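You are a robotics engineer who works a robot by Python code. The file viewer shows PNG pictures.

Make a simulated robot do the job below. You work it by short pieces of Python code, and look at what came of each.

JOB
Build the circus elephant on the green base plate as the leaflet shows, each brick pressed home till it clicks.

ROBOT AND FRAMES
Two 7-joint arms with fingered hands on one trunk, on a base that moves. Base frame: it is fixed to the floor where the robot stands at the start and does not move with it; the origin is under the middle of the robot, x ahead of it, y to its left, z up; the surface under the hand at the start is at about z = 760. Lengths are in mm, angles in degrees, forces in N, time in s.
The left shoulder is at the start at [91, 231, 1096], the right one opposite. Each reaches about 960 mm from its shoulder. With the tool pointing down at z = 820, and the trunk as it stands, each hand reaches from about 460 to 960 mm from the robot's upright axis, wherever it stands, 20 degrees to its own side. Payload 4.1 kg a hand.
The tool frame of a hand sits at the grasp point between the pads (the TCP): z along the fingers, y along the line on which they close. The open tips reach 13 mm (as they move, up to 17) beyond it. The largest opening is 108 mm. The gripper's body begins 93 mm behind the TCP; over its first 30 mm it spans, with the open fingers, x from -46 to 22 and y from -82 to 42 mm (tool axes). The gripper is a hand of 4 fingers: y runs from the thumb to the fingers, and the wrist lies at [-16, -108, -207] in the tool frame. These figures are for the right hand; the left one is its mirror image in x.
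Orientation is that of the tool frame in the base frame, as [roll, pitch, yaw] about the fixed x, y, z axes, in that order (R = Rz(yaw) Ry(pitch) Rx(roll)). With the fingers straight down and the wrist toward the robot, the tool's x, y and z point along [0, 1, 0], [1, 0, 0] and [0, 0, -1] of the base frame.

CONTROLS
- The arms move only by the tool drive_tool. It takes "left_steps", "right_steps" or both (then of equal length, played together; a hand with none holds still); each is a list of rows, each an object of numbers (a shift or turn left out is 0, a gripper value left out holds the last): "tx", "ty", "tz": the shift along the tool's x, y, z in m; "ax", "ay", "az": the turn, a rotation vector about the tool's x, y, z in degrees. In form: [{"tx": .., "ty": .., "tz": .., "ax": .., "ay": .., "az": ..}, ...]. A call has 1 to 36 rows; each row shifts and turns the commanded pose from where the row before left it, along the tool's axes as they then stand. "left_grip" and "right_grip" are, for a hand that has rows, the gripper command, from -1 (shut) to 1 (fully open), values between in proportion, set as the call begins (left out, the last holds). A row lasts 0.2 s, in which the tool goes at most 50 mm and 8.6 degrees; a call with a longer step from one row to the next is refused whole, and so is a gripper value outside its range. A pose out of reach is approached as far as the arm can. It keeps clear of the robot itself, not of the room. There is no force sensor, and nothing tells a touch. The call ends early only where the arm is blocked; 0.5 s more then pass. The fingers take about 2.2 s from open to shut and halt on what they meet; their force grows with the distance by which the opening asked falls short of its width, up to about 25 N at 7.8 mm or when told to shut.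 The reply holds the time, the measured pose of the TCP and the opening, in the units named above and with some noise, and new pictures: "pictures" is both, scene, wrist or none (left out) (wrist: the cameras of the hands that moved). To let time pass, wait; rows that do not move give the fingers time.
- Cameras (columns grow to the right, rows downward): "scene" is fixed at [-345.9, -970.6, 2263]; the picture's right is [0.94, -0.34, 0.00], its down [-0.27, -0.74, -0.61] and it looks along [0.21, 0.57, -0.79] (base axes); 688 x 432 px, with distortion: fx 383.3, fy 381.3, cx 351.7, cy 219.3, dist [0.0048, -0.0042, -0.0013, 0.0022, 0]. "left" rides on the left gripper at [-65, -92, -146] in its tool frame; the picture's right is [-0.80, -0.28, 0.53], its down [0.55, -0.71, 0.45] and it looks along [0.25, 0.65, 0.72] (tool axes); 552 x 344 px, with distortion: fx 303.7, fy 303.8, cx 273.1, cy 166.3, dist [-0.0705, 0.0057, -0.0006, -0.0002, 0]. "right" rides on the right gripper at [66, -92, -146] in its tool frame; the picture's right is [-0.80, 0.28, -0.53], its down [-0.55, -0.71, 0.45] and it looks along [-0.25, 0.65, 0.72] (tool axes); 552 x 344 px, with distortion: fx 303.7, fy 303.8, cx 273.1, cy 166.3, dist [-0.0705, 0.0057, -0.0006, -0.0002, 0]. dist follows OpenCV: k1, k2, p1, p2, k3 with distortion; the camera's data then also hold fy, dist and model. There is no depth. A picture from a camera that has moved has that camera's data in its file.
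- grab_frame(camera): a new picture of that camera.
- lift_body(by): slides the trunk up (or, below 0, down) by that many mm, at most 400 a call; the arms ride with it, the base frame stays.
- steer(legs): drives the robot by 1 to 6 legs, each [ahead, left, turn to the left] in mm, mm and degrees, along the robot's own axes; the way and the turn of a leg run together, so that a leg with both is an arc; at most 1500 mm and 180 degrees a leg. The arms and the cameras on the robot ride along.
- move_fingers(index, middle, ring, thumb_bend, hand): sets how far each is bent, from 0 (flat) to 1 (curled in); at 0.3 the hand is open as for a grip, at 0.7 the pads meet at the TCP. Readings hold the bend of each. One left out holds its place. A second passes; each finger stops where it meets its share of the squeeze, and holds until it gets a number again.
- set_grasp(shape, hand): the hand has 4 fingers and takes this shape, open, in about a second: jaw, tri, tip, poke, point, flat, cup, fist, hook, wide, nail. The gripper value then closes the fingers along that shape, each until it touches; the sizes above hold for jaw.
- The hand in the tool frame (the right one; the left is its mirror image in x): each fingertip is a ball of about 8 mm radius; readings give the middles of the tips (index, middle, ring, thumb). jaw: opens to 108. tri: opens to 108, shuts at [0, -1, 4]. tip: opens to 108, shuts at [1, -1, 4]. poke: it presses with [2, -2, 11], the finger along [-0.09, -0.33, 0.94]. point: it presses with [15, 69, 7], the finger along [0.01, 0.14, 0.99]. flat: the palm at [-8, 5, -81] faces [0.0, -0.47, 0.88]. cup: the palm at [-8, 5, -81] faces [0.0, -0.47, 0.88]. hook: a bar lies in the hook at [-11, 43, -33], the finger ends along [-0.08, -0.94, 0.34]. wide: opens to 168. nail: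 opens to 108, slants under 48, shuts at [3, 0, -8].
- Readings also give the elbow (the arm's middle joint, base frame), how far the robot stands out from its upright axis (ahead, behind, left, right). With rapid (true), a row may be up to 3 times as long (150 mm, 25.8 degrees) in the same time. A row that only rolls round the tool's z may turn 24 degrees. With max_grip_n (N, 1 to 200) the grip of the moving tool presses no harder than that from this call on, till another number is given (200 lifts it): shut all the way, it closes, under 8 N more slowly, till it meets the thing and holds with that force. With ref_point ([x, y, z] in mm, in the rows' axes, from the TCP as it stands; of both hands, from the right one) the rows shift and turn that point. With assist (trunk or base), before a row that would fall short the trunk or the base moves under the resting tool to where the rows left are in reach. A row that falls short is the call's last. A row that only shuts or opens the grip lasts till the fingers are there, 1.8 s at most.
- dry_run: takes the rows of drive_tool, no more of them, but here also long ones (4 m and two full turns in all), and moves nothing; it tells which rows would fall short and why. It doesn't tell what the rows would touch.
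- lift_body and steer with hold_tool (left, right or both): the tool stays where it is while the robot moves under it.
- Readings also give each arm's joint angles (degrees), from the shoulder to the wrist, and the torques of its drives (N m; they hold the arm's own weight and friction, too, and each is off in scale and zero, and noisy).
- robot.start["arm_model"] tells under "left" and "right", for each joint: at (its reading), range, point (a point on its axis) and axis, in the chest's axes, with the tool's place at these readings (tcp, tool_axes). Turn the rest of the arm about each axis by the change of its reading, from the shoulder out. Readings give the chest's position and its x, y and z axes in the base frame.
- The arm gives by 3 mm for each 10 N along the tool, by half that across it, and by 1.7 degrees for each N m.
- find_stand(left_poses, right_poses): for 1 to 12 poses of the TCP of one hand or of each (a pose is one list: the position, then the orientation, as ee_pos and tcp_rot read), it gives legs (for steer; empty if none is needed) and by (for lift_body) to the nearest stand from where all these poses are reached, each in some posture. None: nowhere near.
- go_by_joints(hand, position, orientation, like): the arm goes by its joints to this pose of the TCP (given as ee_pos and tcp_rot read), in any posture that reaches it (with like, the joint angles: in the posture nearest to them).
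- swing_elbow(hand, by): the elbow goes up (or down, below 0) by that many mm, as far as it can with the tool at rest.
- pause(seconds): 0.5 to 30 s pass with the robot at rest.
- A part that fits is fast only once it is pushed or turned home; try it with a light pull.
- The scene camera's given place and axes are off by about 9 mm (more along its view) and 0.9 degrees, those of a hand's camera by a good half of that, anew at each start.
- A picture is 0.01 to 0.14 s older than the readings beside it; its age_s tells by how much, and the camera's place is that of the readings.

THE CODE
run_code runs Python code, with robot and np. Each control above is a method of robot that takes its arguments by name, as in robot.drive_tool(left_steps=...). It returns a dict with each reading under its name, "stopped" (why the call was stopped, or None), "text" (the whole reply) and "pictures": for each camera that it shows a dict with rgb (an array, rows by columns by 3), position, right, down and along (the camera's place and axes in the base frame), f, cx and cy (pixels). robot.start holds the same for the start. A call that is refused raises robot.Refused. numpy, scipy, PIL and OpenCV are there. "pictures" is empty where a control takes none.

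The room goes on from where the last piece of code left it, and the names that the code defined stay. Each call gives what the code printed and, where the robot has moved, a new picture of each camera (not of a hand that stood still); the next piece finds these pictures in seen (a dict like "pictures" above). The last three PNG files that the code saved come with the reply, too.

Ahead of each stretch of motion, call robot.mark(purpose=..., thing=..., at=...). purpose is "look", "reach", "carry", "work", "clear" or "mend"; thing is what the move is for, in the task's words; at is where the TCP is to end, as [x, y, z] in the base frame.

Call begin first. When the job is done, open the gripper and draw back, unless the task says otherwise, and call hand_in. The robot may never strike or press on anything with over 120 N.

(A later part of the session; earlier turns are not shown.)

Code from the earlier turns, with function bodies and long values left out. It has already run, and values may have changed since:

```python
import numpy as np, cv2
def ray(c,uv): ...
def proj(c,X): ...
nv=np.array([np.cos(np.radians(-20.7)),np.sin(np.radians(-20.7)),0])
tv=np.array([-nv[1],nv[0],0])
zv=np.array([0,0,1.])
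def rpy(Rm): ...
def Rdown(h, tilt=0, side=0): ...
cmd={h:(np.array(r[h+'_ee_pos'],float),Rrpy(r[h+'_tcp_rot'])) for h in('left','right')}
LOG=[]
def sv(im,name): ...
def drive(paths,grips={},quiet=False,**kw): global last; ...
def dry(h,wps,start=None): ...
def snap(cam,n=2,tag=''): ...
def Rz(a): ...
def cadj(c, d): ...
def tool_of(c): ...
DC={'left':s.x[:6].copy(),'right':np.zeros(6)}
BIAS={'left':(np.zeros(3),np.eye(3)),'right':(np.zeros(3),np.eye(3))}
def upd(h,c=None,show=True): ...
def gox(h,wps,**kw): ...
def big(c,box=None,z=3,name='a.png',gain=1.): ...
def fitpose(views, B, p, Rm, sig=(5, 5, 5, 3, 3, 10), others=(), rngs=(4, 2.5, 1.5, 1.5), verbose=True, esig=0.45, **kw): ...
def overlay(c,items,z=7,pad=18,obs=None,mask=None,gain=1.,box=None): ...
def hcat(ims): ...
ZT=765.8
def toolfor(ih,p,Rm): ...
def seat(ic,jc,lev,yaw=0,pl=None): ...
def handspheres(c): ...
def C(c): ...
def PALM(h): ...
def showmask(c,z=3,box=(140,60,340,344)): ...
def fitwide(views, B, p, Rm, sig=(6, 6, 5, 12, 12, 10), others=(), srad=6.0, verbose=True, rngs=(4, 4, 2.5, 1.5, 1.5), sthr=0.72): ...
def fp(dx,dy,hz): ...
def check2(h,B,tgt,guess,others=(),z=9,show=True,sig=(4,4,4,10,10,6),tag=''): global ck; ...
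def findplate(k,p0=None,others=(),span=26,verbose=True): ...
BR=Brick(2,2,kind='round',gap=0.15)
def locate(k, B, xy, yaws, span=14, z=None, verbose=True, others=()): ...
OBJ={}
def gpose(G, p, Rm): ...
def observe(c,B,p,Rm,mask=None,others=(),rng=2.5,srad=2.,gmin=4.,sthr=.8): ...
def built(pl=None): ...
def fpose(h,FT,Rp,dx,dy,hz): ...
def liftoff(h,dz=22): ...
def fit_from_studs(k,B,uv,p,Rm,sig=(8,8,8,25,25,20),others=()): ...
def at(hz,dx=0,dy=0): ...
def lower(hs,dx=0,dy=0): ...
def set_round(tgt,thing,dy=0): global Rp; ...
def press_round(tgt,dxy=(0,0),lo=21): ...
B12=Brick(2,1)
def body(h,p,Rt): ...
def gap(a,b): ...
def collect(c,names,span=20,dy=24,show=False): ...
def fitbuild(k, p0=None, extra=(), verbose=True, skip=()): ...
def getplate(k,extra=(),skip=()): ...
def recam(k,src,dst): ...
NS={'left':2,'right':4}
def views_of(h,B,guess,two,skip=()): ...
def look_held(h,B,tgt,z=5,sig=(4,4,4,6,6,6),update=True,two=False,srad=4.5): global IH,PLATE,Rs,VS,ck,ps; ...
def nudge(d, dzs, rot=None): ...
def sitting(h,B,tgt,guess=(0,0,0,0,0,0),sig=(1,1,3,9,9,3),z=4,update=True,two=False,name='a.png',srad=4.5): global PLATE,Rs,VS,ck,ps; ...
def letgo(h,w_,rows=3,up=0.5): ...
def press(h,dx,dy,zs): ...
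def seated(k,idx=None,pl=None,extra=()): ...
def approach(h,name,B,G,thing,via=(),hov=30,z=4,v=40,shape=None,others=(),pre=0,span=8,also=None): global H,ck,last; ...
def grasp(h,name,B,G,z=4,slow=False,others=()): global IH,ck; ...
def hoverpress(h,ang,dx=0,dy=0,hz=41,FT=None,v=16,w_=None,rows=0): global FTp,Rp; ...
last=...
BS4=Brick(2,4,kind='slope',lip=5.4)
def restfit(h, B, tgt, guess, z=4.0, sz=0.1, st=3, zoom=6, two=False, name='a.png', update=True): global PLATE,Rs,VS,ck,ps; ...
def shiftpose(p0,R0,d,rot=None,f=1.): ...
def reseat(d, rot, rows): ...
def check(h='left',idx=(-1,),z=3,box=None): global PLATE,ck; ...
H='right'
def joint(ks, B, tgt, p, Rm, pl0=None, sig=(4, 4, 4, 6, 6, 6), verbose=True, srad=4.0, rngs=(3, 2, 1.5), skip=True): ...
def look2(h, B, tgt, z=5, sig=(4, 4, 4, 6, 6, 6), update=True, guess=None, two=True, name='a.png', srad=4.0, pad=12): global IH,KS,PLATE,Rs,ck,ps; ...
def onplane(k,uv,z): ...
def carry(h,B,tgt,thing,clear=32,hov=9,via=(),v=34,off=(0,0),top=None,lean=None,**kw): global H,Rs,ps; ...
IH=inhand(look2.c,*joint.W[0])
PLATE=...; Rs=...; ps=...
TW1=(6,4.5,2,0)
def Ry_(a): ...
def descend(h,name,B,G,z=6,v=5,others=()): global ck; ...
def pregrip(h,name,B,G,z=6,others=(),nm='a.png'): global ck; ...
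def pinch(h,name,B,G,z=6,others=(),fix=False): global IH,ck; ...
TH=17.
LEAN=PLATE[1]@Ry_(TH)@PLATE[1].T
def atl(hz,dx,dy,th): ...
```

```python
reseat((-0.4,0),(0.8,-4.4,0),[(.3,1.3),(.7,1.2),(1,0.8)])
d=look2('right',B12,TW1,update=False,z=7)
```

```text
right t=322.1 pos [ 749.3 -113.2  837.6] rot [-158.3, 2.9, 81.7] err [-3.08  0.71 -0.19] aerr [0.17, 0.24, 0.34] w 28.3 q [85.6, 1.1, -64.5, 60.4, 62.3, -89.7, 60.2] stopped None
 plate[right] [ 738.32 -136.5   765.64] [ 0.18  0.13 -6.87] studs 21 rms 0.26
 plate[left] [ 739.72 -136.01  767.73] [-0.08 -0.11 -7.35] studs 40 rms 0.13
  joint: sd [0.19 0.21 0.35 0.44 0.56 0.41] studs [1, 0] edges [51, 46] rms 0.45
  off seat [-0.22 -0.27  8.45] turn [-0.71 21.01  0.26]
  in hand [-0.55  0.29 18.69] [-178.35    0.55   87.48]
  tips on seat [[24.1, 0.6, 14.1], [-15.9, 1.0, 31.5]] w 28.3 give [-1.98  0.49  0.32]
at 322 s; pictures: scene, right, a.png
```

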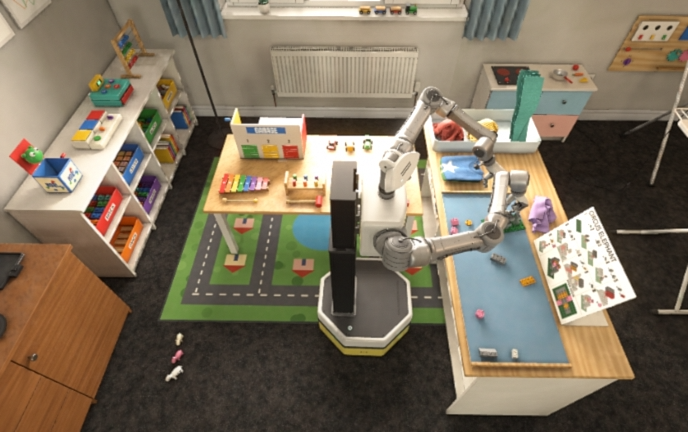

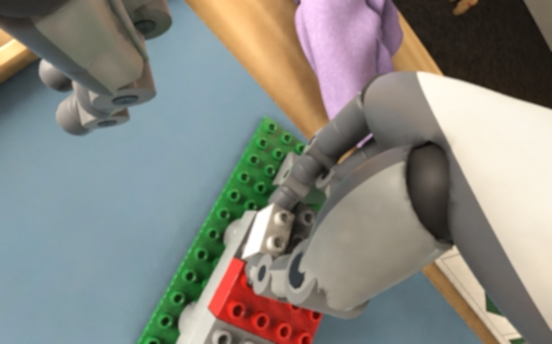

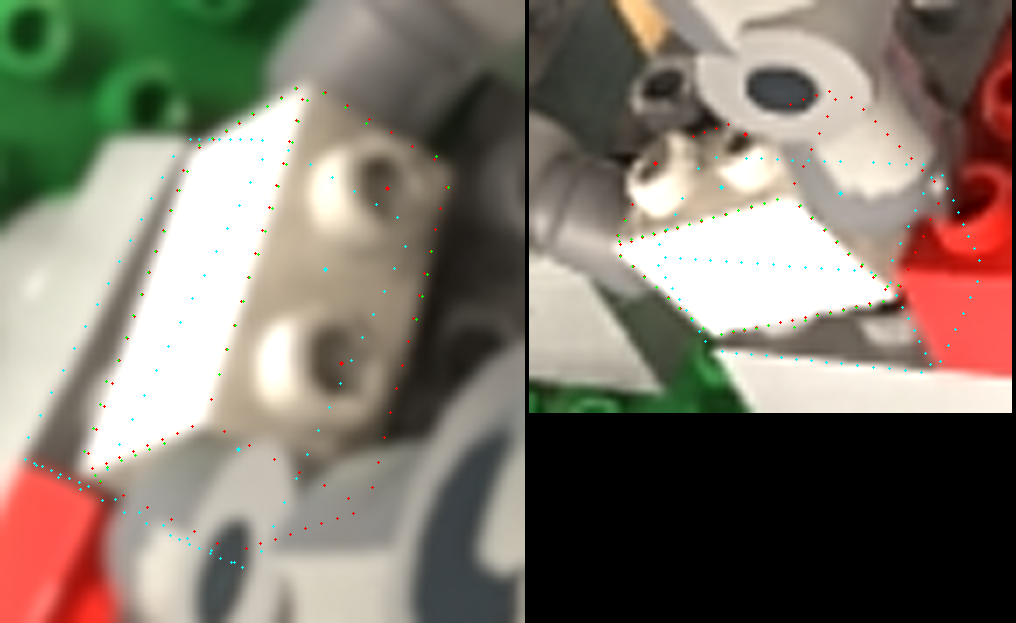

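```python
reseat((-0.75,-0.1),None,[(1,-0.3)])
letgo('right',42,rows=3,up=0.3)
d=look2('right',B12,TW1,guess=(0,0,3.3,0,0,0),z=7)
```

```text
right t=322.8 pos [ 749.7 -111.5  837. ] rot [-158.3, 2.9, 81.6] err [-3.44  2.4  -0.49] aerr [0.17, 0.24, 0.24] w 27.1 q [85.7, 0.9, -64.5, 59.9, 62.3, -89.6, 59.9] stopped None
 plate[right] [ 739.42 -135.71  766.21] [ 0.28  0.16 -6.96] studs 19 rms 0.14
 plate[left] [ 739.74 -135.91  767.7 ] [-0.12 -0.1  -7.34] studs 38 rms 0.13
  joint: sd [0.17 0.28 0.5  0.57 0.9  0.71] studs [0, 0] edges [47, 35] rms 0.00
  off seat [-0.15 -0.61 -0.93] turn [ 5.13 -0.1   0.12]
  tips on seat [[31.6, 0.6, 11.0], [-20.7, 1.1, 33.0]] w 42.0 give [-0.21  1.7  -0.  ]
at 325 s; pictures: scene, right, a.png
```

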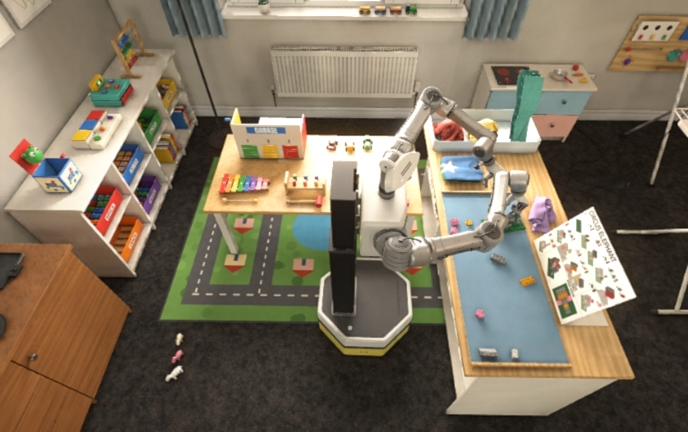

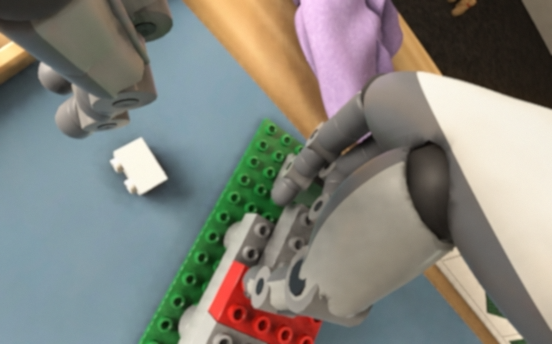

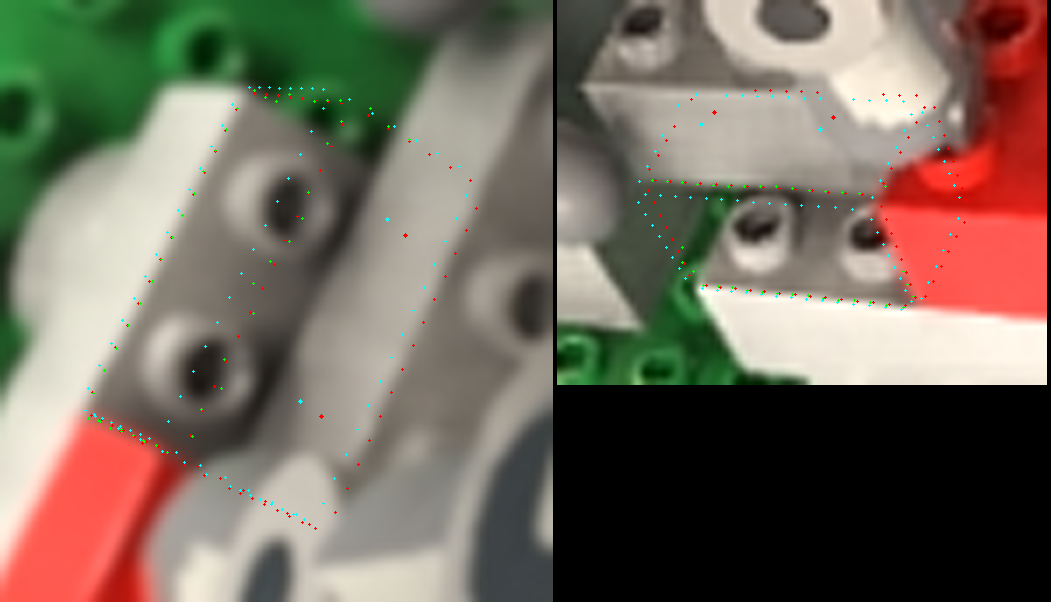

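```python
kr,kl=KS
sv(big(kl,None,3,None),'a.png')
sv(hcat([big(kr,[30,50,190,210],6,None,1.0),big(kl,[300,10,400,110],8,None,1.0)]),'b.png')
pt,Rt=tool_of(look2.c);ft=np.array(last['right_fingertips']);print(ft,proj(kl,ft@Rt.T+pt))
```

```text
[[  0.   27.4   4.4]
 [ -8.5  -3.8 -51.2]
 [-26.2  -6.8 -60.4]
 [ -2.  -29.3   3. ]] [[328.42  86.48]
 [306.97  29.11]
 [310.15   1.51]
 [373.38  72.01]]
at 325 s; pictures: a.png, b.png
```

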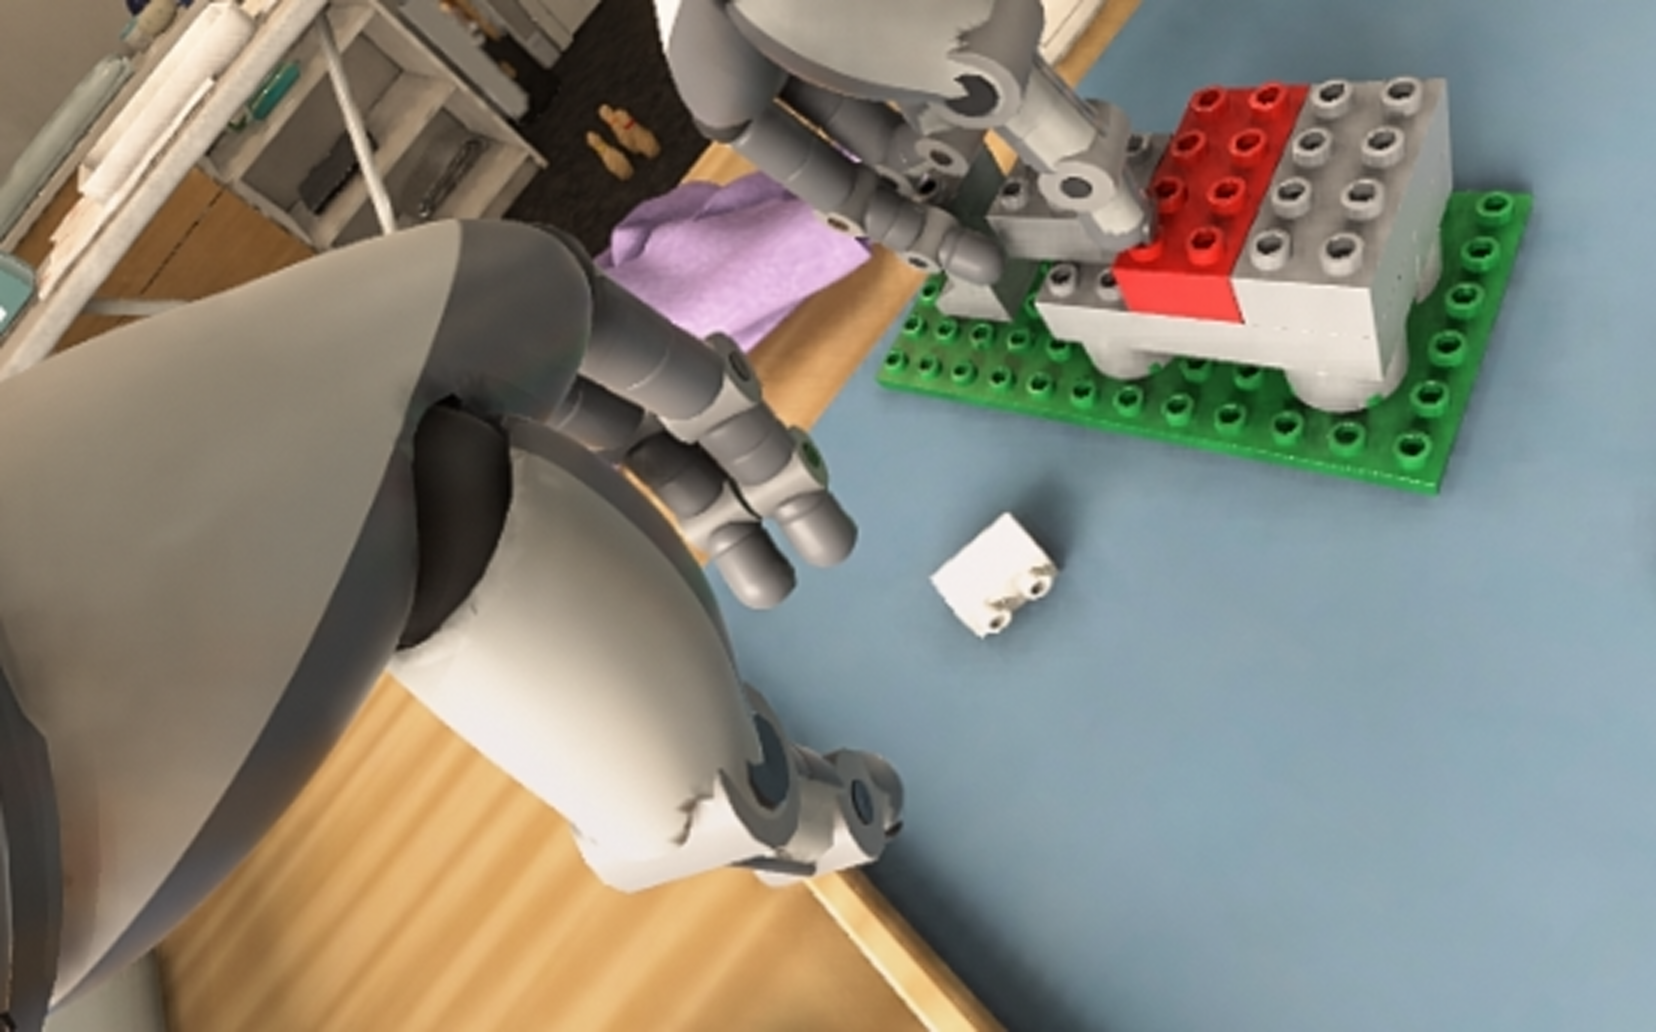

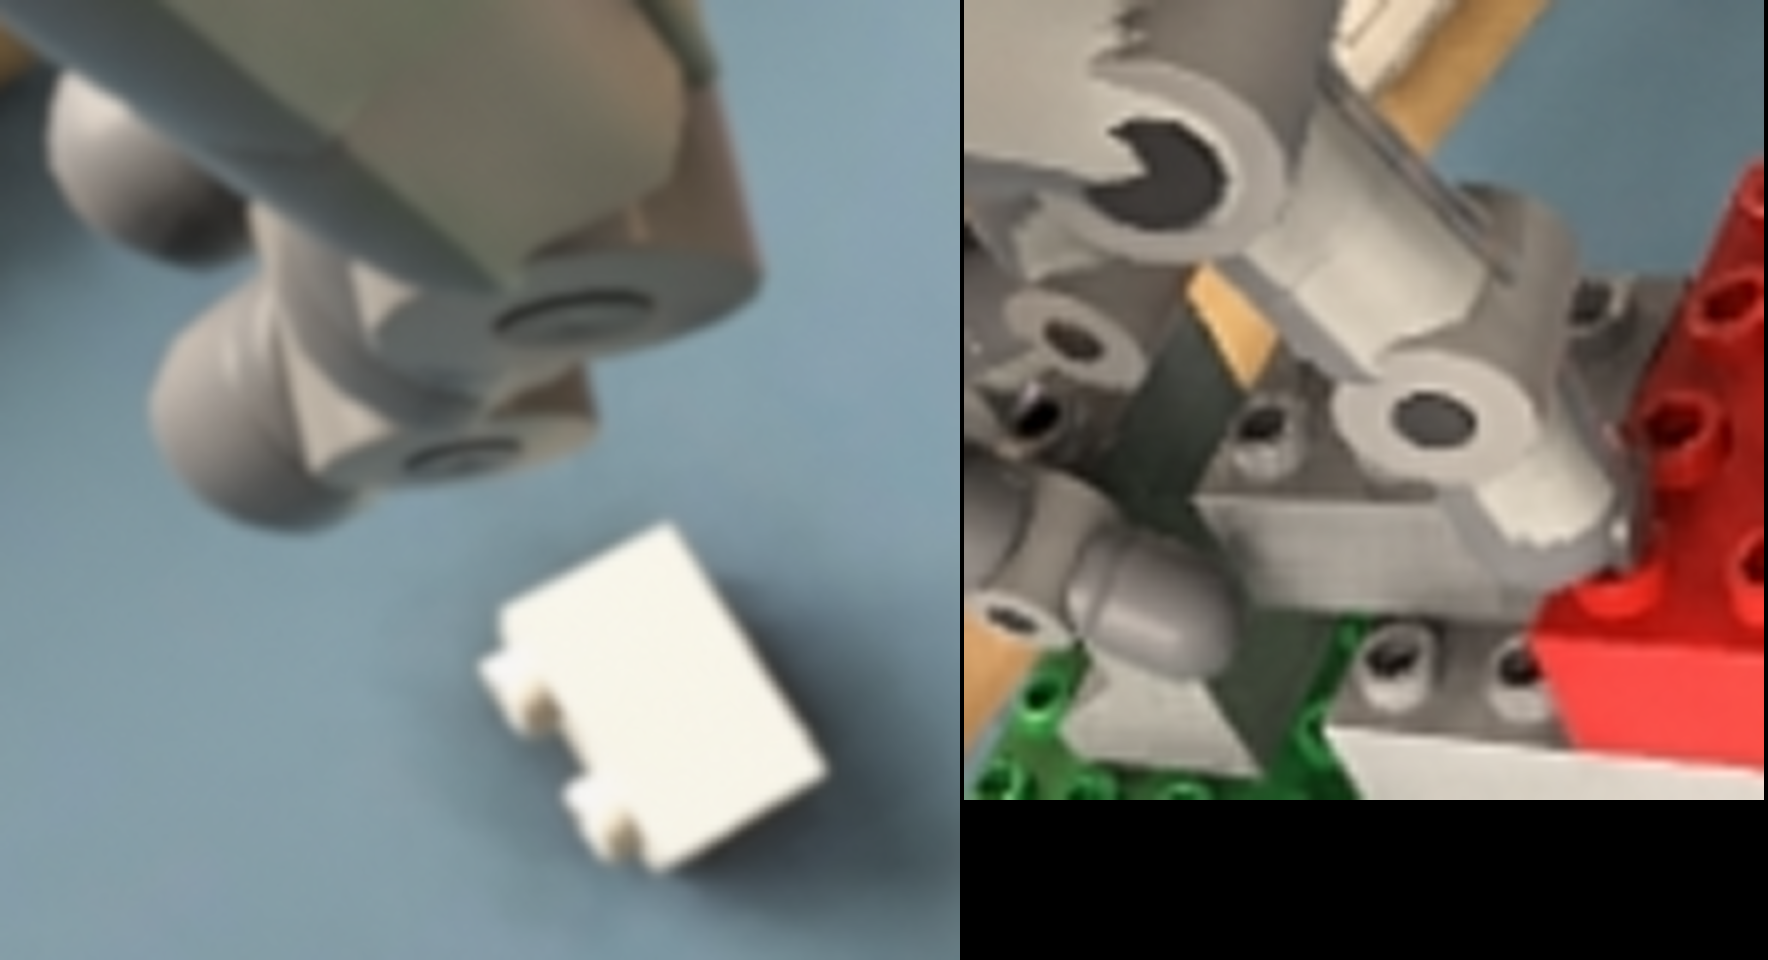

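```python
X=onplane(kr,np.array([(668,522),(828,772),(662,870),(500,610)])/6-.5+[30,50],ZT+15.5);print(X,np.linalg.norm(X-np.roll(X,1,0),axis=1))
up=(X[2]+X[3]-X[0]-X[1]);up/=np.linalg.norm(up);ex=np.cross(zv,up);Rl=np.c_[ex,np.cross(up,ex),up]
p=(X[0]+X[1])/2-zv*7.75
k2=recam(kl,joint.P[1],joint.P[0])
OBJ['w1']=fitpose([(kr,None),(k2,None)],B12,p,Rl,sig=(3,3,.5,.3,.3,5),rngs=(4,3,2,1.5));print(OBJ['w1'][1])
sv(hcat([overlay(kr,[(B12,*OBJ['w1'])],z=7),overlay(k2,[(B12,*OBJ['w1'])],z=7)]),'a.png')
good=[]
for i,c_ in enumerate(LOG):
    if c_['name']=='scene': continue
    k_=cadj(c_,DC[c_['name']]);u=proj(k_,OBJ['w2'][0])[0];dd=(OBJ['w2'][0]-k_['position'])
    if dd@np.array(k_['along'])>0 and 20<u[0]<530 and 20<u[1]<325: good.append((i,c_['name'],c_['tag'],u.round(0).tolist(),int(np.linalg.norm(dd))))
print(good)
```

```text
[[778.61 -22.94 781.3 ]
 [760.75 -49.85 781.3 ]
 [743.98 -38.57 781.3 ]
 [762.28 -12.21 781.3 ]] [19.54 32.3  20.2  32.09]
 fit p [769.24 -36.53 774.89] rpy [  89.89   -0.04 -125.35] sd [0.11 0.07 0.23 0.26 0.28 0.29] edges 134 med 0.17 studs 2 rms 0.38
[[-0.58  0.   -0.82]
 [-0.82 -0.    0.58]
 [ 0.    1.    0.  ]]
[]
at 325 s; pictures: a.png
```

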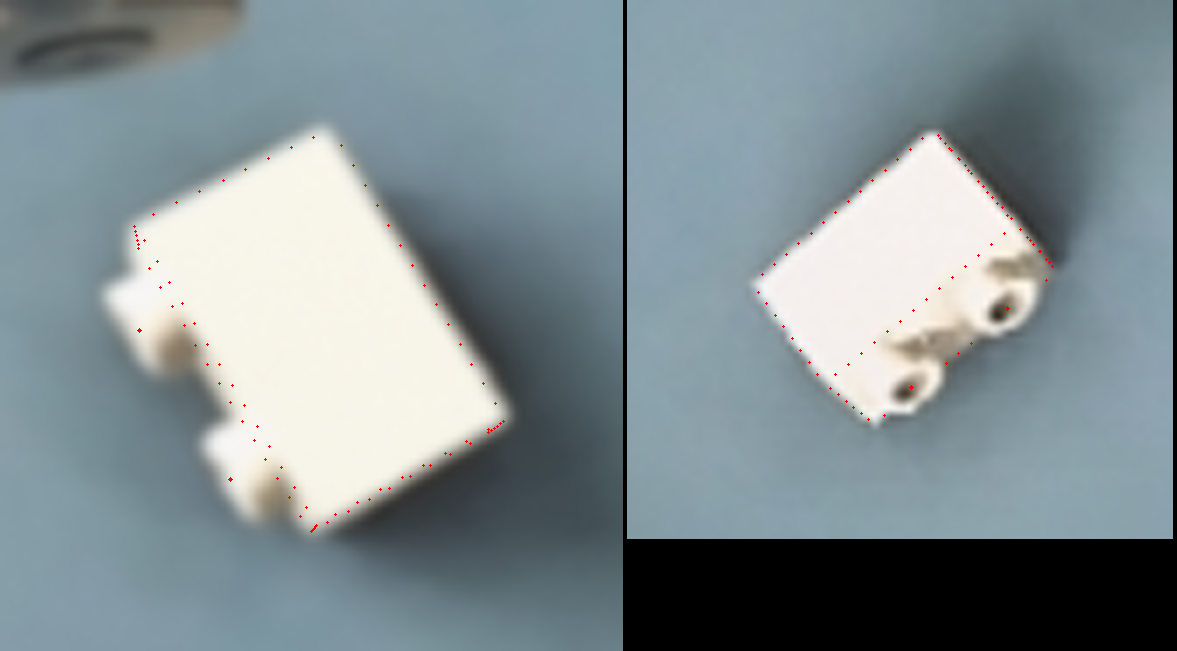

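```python
GW=dict(ang=-2,pt=(0,1.0,16),at=(-0.3,1.0,3.6),open=42,close=19,force=6)
pg,Rg=gpose(GW,*OBJ['w2']);print(pg,rpy(Rg))
p0,R0=cmd['right'];b,Bb=BIAS['right']
via=[(p0+b+zv*50,Bb@R0),(pg+zv*80+np.array([25,45,0]),Rdown(55))]
dry('right',via+[(pg+zv*45,Rg),(pg,Rg)])
e=approach('right','w2',B12,GW,'white 1x2 brick (second)',via=via,hov=45,span=10,z=7)
sv(big(ck,None,3,None),'b.png')
```

```text
[ 423.99 -703.03  785.4 ] [180.     0.   147.76]
9 every row is in reach
right t=329.5 pos [ 425.6 -704.7  829.7] rot [-179.7, -0.5, 147.8] err [-1.17  0.98 -2.32] aerr [0.12, 0.52, 0.34] w 41.6 q [33.6, 77.5, -22.4, 91.2, 114.2, -82.6, -61.8] stopped None
 coarse 0.65 426.14210340311354 -702.3528018704689 61.75991785162162
 fit p [ 425.5  -702.43  766.75] rpy [ 0.09  0.01 60.31] sd [0.29 0.13 0.54 0.18 0.19 0.35] edges 78 med 0.14 studs 2 rms 0.06
  moved from guess [-0.15  0.43  0.95] 0.5
at 330 s; pictures: scene, right, a.png, b.png
```

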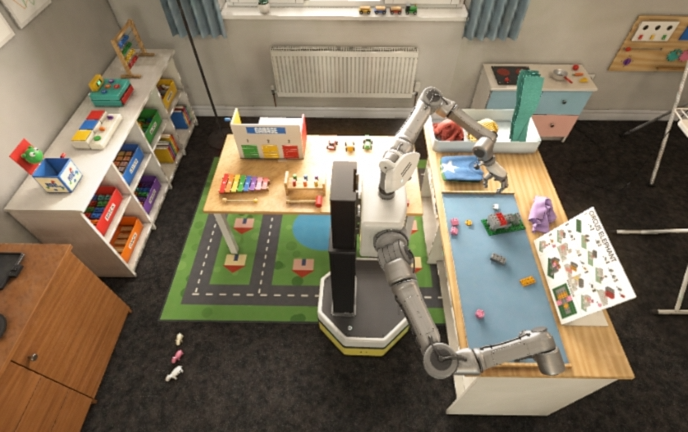

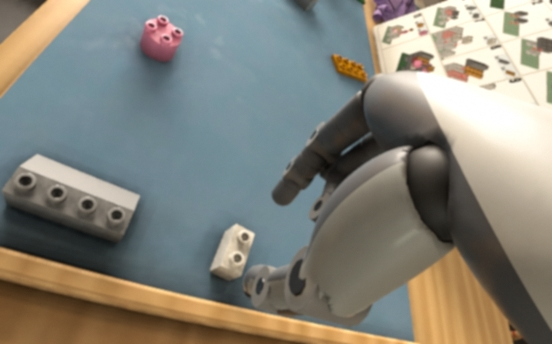

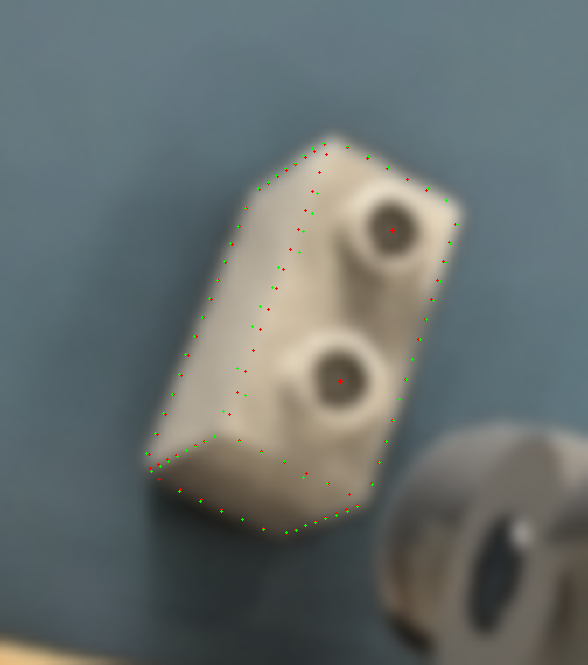

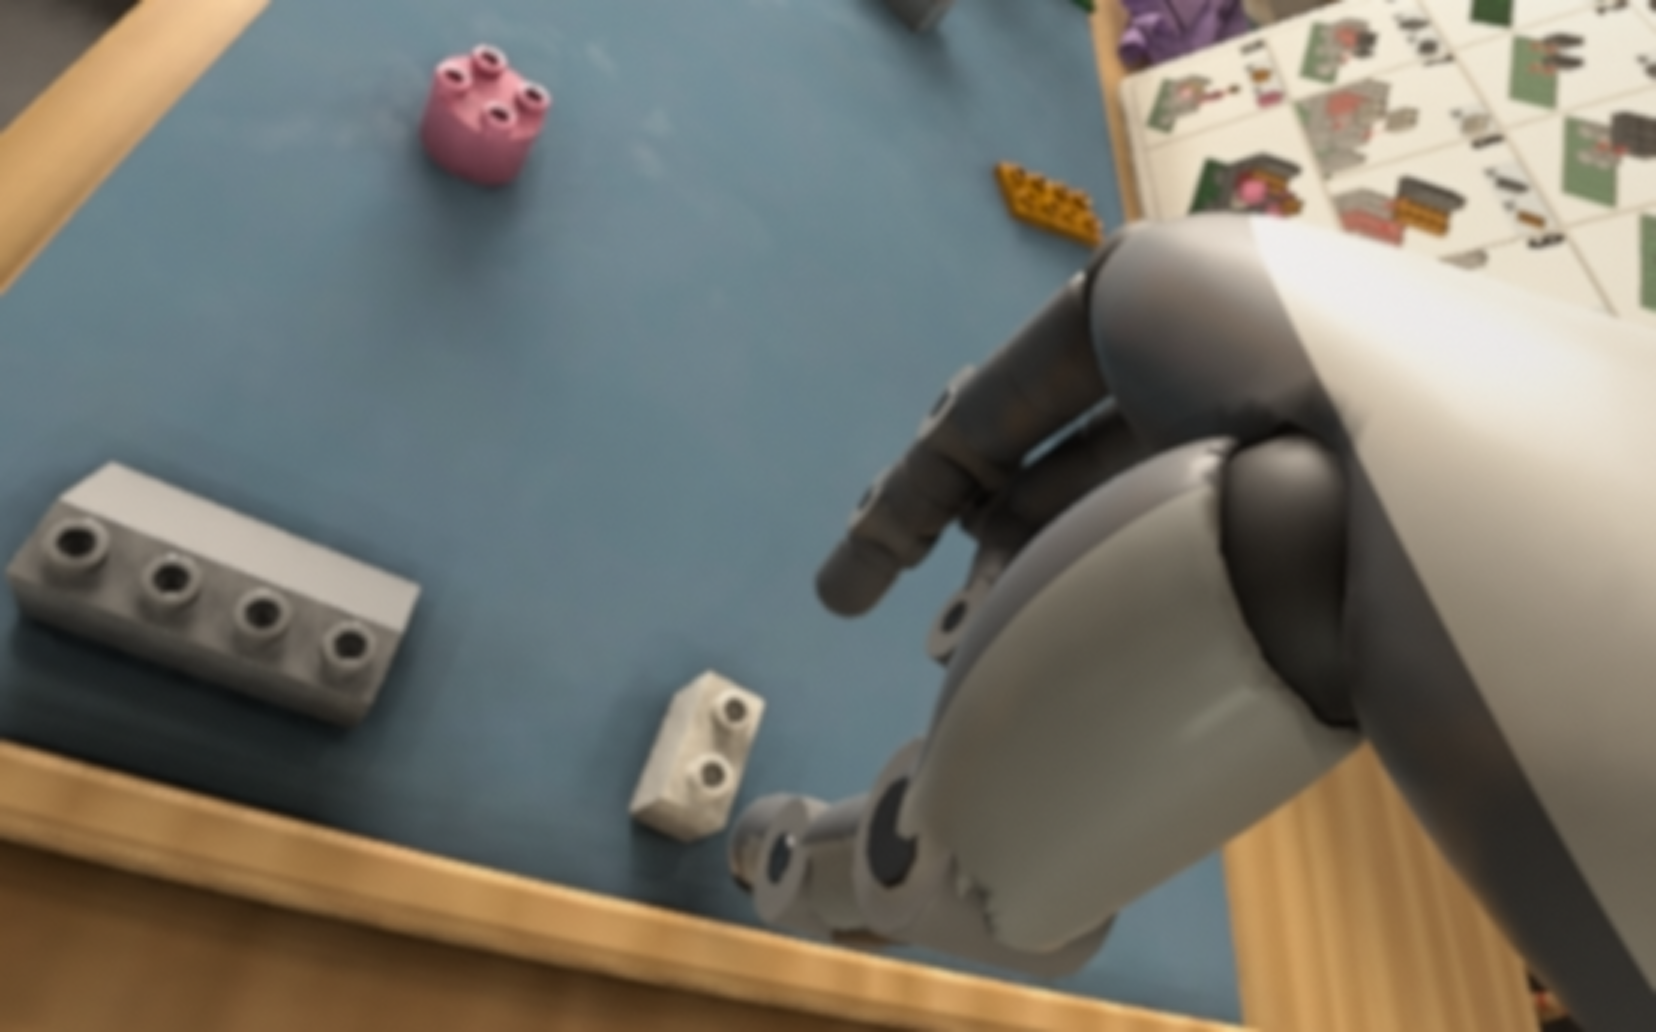

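```python
kw=ck
for z in(ZT+5,ZT+10,ZT+15):
    E=onplane(kw,np.array([(0,738),(400,848),(700,922),(1100,1003)])/3-.5,z);print(z-ZT,E@tv,E@nv)
E=onplane(kw,np.array([(0,838),(400,940),(750,1020)])/3-.5,760.);print('foot',E@tv)
print('w2',OBJ['w2'][0]@nv,OBJ['w2'][0]@tv)
X=onplane(kw,np.array([(76,542),(171,578),(263,613),(350,646)])/3-.5,ZT+23.2);e=X[0]-X[-1];yaw=np.degrees(np.arctan2(e[1],e[0]))-90
OBJ['gs4']=fitpose([(kw,None)],BS4,X.mean(0)+Rz(yaw)@np.array([8,0,-23.2]),Rz(yaw),sig=(3,3,.7,.2,.2,5),rngs=(3,2,1.5));print(OBJ['gs4'][0]@nv,OBJ['gs4'][0]@tv)
OBJ['pr']=locate(kw,BR,OBJ['pr'][0],rpy(OBJ['pr'][1])[2]+np.arange(-8,8.1,2),span=8)
sv(overlay(kw,[(BS4,*OBJ['gs4'])],z=6),'a.png')
```

```text
5.0 [-541.59 -540.99 -540.59 -538.3 ] [520.52 590.64 656.63 781.18]
10.0 [-542.51 -541.91 -541.53 -539.29] [521.7  590.06 654.39 775.8 ]
15.0 [-543.42 -542.84 -542.47 -540.29] [522.88 589.47 652.14 770.43]
foot [-555.54 -555.75 -556.88]
w2 646.3167960693519 -506.67808715348497
 fit p [ 330.24 -663.78  768.05] rpy [ 0.12 -0.38 67.88] sd [0.05 0.11 0.27 0.16 0.16 0.13] edges 155 med 0.27 studs 4 rms 0.09
543.5477829749291 -504.1953447128748
 coarse 0.55 382.37118731080614 -512.9412286199715 -40.62100594601436
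 fit p [ 382.59 -512.53  765.5 ] rpy [  0.05   0.07 -39.37] sd [0.18 0.67 0.53 0.19 0.18 0.45] edges 65 med 0.19 studs 4 rms 0.07
at 330 s; pictures: a.png
```

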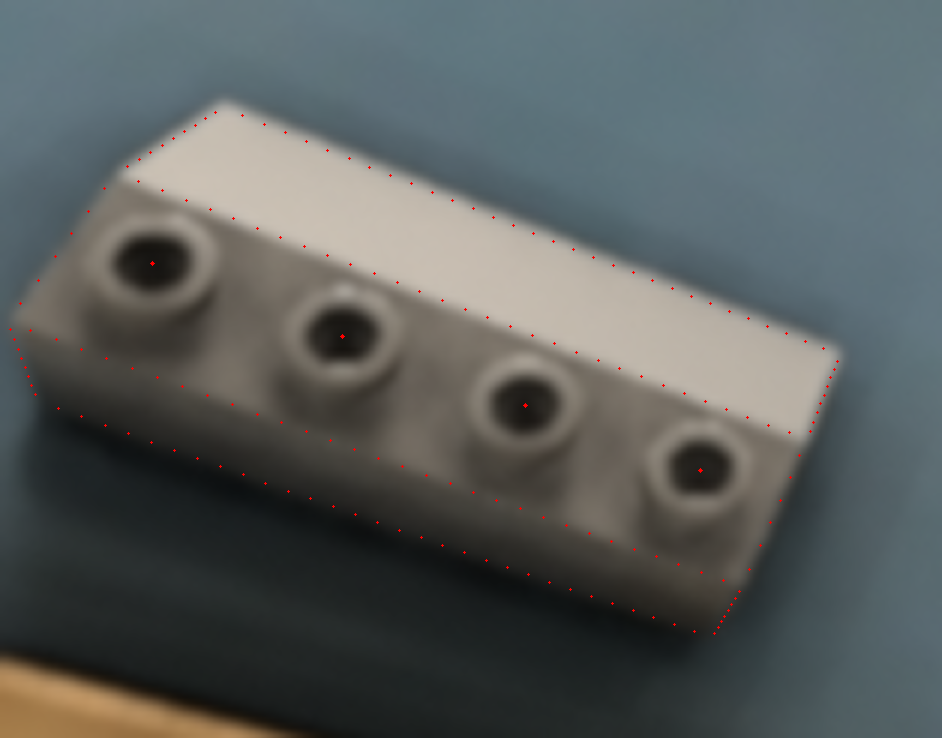

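```python
cs=[c_ for c_ in LOG if c_['name']=='left' and c_['tag']=='chk'][0];kk=C(cs)
sv(big(kk,[235,70,345,150],12,None,1.0),'a.png')
```

```text
at 330 s; pictures: a.png
```

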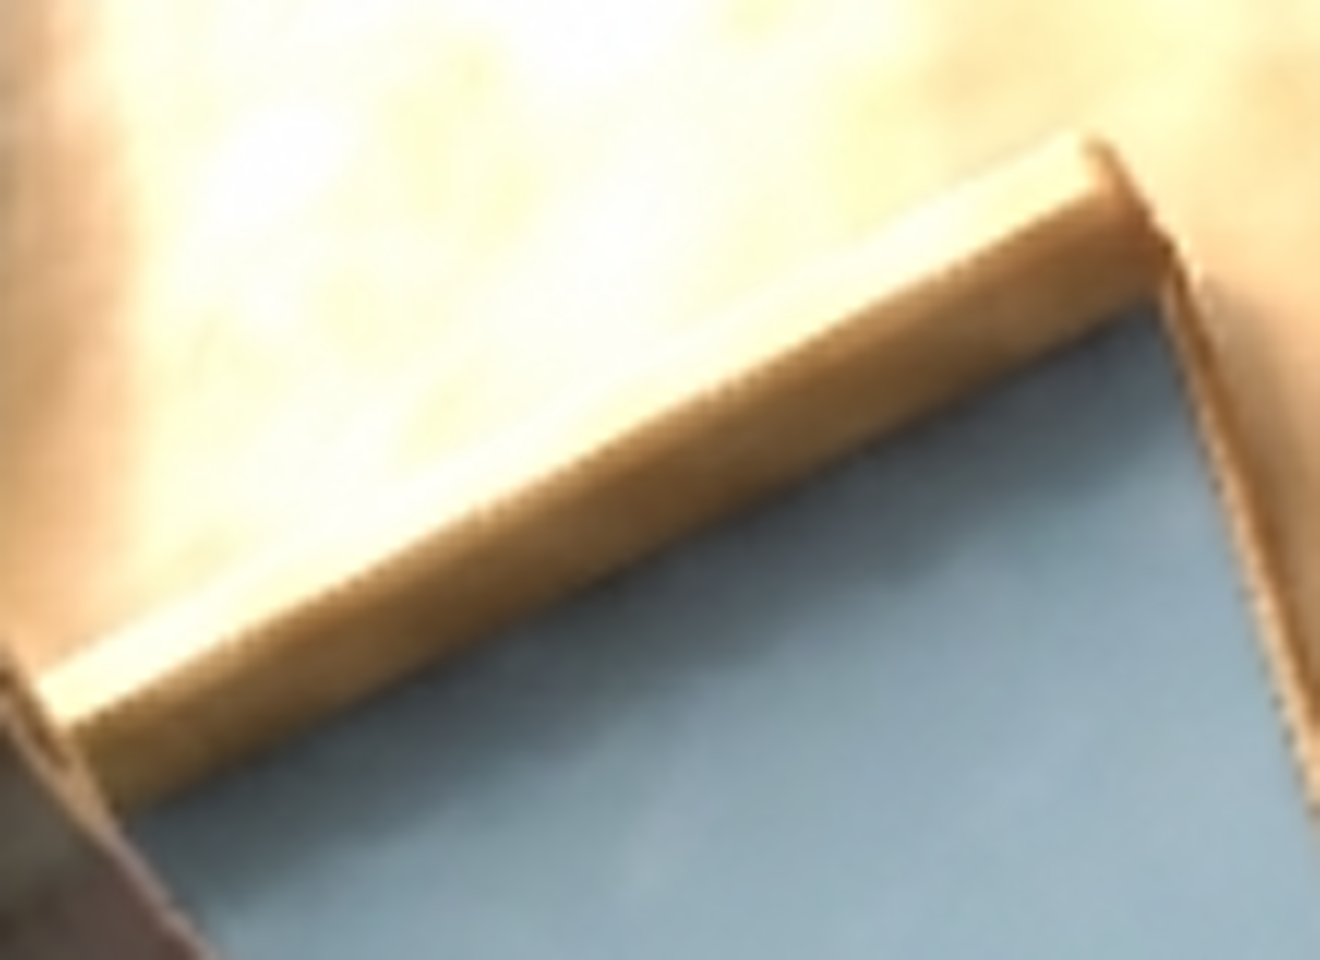

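```python
bot=onplane(kk,np.array([(300,728),(700,535),(1100,328)])/12-.5+[235,70],ZT);print(bot@tv)
t0=(bot@tv).mean();d_=ray(kk,np.array([(300,605),(700,400),(1080,200)])/12-.5+[235,70]);s_=(t0-kk['position']@tv)/(d_@tv);print((kk['position']+d_*s_[:,None])[:,2]-ZT)
```

```text
[336.49 335.64 336.64]
[14.92 14.8  15.37]
at 330 s; pictures: none, as the robot has not moved
```

```python
GW2=dict(GW,at=(-0.3,-2.6,3.6),open=40)
e=descend('right','w2',B12,dict(GW2,pt=(0,1,24)),z=7,v=9)
```

```text
right t=331.1 pos [ 426.6 -701.4  794.1] rot [179.9, -0.1, 148.2] err [ 0.15  0.07 -1.15] aerr [0.19, 0.2, 0.27] w 40.3 q [31.4, 75.7, -23.9, 90.9, 112.5, -79.7, -64.3] stopped None
 fit p [ 424.62 -703.57  767.19] rpy [ 0.33 -0.   60.04] sd [0.37 0.17 0.57 0.22 0.22 0.34] edges 56 med 0.18 studs 2 rms 0.11
  tips on brick [[30.2, -0.6, 23.0], [-25.2, -0.6, 24.4]]
  tool off [ 0.24 -1.   -0.2 ] [-0.08 -0.21 -0.25]
at 331 s; pictures: scene, right, a.png
```

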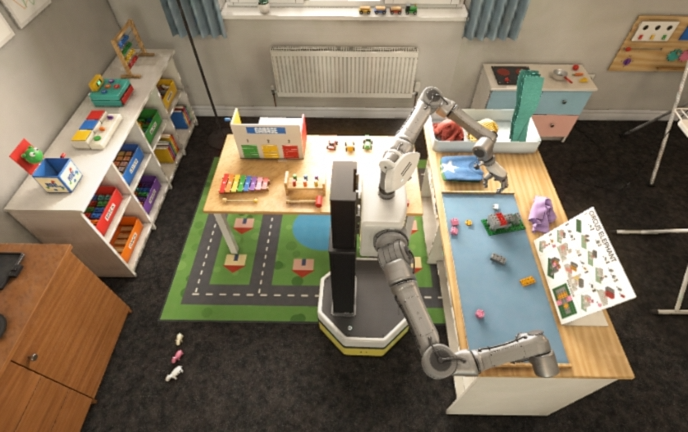

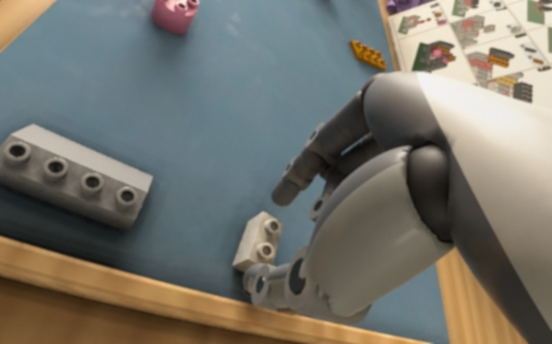

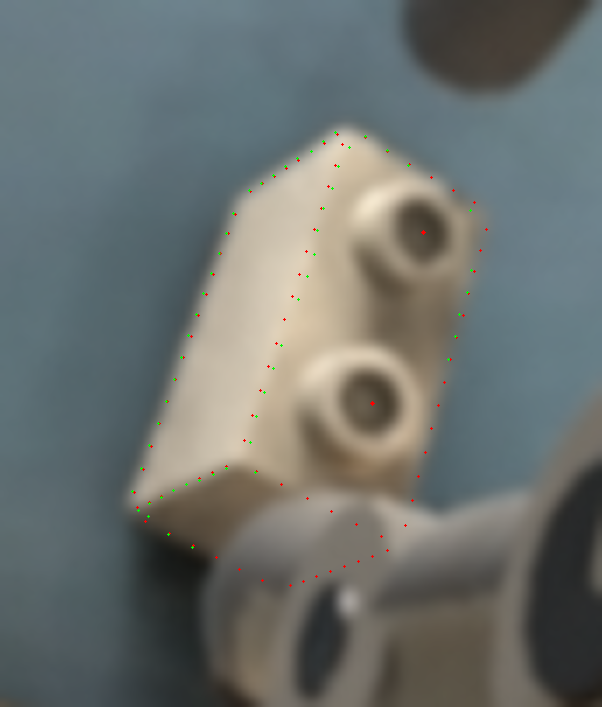

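```python
p0,R0=cmd['right'];sh=OBJ['w2'][1]@np.array([-0.2,1.3,0])
drive({'right':[(p0+sh*f-zv*z,R0) for f,z in[(.7,3),(1,6),(1,7.6)]]},quiet=True)
pinch('right','w2',B12,GW2,z=7)
IHw=IH
# fence pose of the left hand: index tip beside the left white seat
sp,sR=seat(*TW1)
for hd,tl,sd in[(-7,0,-45),(-25,10,-40),(-25,15,-35)]:
    Rf=Rdown(hd,tl,sd);pf=sp+sR@np.array([1,30,14])-Rf@np.array([-15,68,-1.]);print(pf,Rf[:,2]);dry('left',[(pf+zv*30,Rf),(pf,Rf)])
```

```text
grip right 333.2 w 27.4 [[0.5, 21.2, 4.3], [-8.8, -3.0, -56.9], [-27.5, -6.6, -64.5], [-0.7, -21.6, 3.2]] None
 fit p [ 426.34 -699.93  767.96] rpy [ 1.83  0.52 58.46] sd [0.64 0.34 0.88 0.92 0.85 0.53] edges 45 med 0.10 studs 1 rms 0.09
  in hand [-1.15 -0.19 18.87] [-178.21   -0.56   89.91] brick moved [1.71 3.64 0.77] [ 0.32  1.56 -1.59]
  tips on brick [[21.3, 2.1, 14.7], [-21.6, 1.0, 15.4]]
[680.79 -64.42 813.97] [-0.09 -0.7  -0.71]
4 every row is in reach
[692.61 -45.16 803.23] [-0.15 -0.64 -0.75]
3 every row is in reach
[694.71 -45.19 798.58] [-0.05 -0.61 -0.79]
3 every row is in reach
at 333 s; pictures: scene, right, b.png
```

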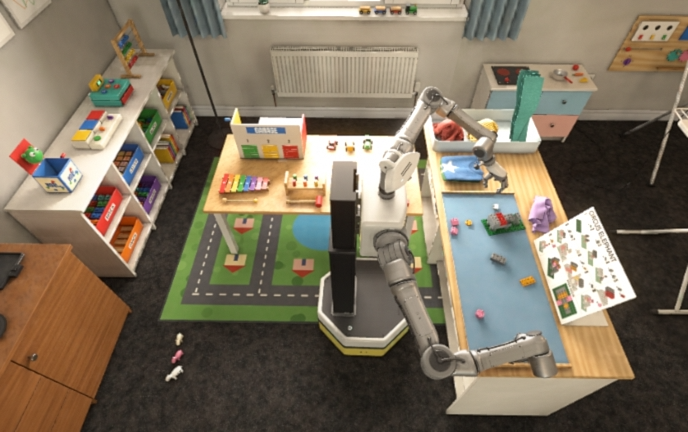

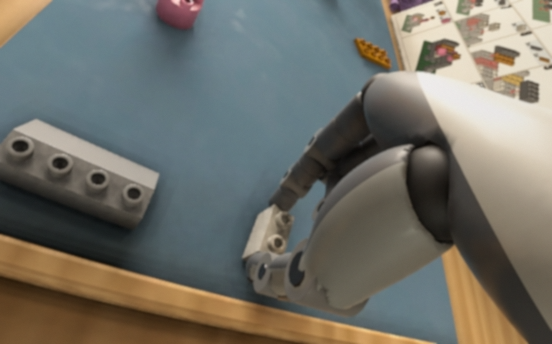

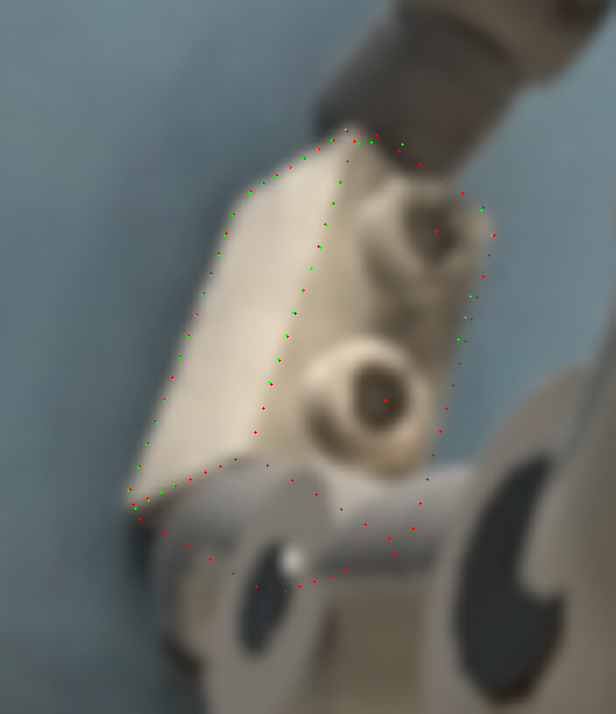

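```python
Rf=Rdown(-7.3,0,-45)
robot.mark(purpose='reach',thing='white 1x2 brick (left): finger as a fence',at=(sp+sR@np.array([1,32,14])-Rf@np.array([-15,68,-1.])).tolist())
last=robot.set_grasp(shape='point',hand='left');print(last['left_fingertips'])
FTL=np.array(last['left_fingertips'][0])
pf=sp+sR@np.array([1,32,14])-Rf@FTL
gox('left',[(pf+sR@np.array([0,18,16]),Rf),(pf,Rf)],v=25,blend=8)
c=snap('left',NS['left'],tag='fence');k=C(c);upd('left',c);PLATE=getplate(k)
pt,Rt=tool_of(c);sp,sR=seat(*TW1);print(((np.array(last['left_fingertips'])@Rt.T+pt-sp)@sR))
im=overlay(k,[(B12,sp,sR)],z=3,box=[0,0,552,344]);sv(im,'a.png');print(proj(k,pt+Rt@FTL))
```

```text
[[-15.1, 68.9, 0.2], [10.8, -8.8, -55.9], [26.7, -11.5, -64.3], [-10.5, 35.9, -28.9]]
left t=337.3 pos [680.2 -63.4 814.3] rot [-179.6, 45.1, 82.7] err [-0.39 -0.28  2.06] aerr [-0.1, -0.07, -0.12] w 0.0 q [57.7, 81.7, -72.2, 118.1, -138.8, 24.0, -69.2] stopped None
 true left [680.97 -61.3  813.1 ] [-179.68   44.96   82.81] bias [0.38 1.81 0.86] [ 0.04 -0.15  0.05]
 plate[left] [ 739.8  -136.44  766.43] [ 0.11 -0.32 -7.17] studs 34 rms 0.12
[[  0.65  31.64  11.88]
 [-74.65  93.79  36.7 ]
 [-78.64 110.2   30.49]
 [-32.57  55.28  30.69]]
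[[262.84 132.7 ]]
at 337 s; pictures: scene, left, a.png
```

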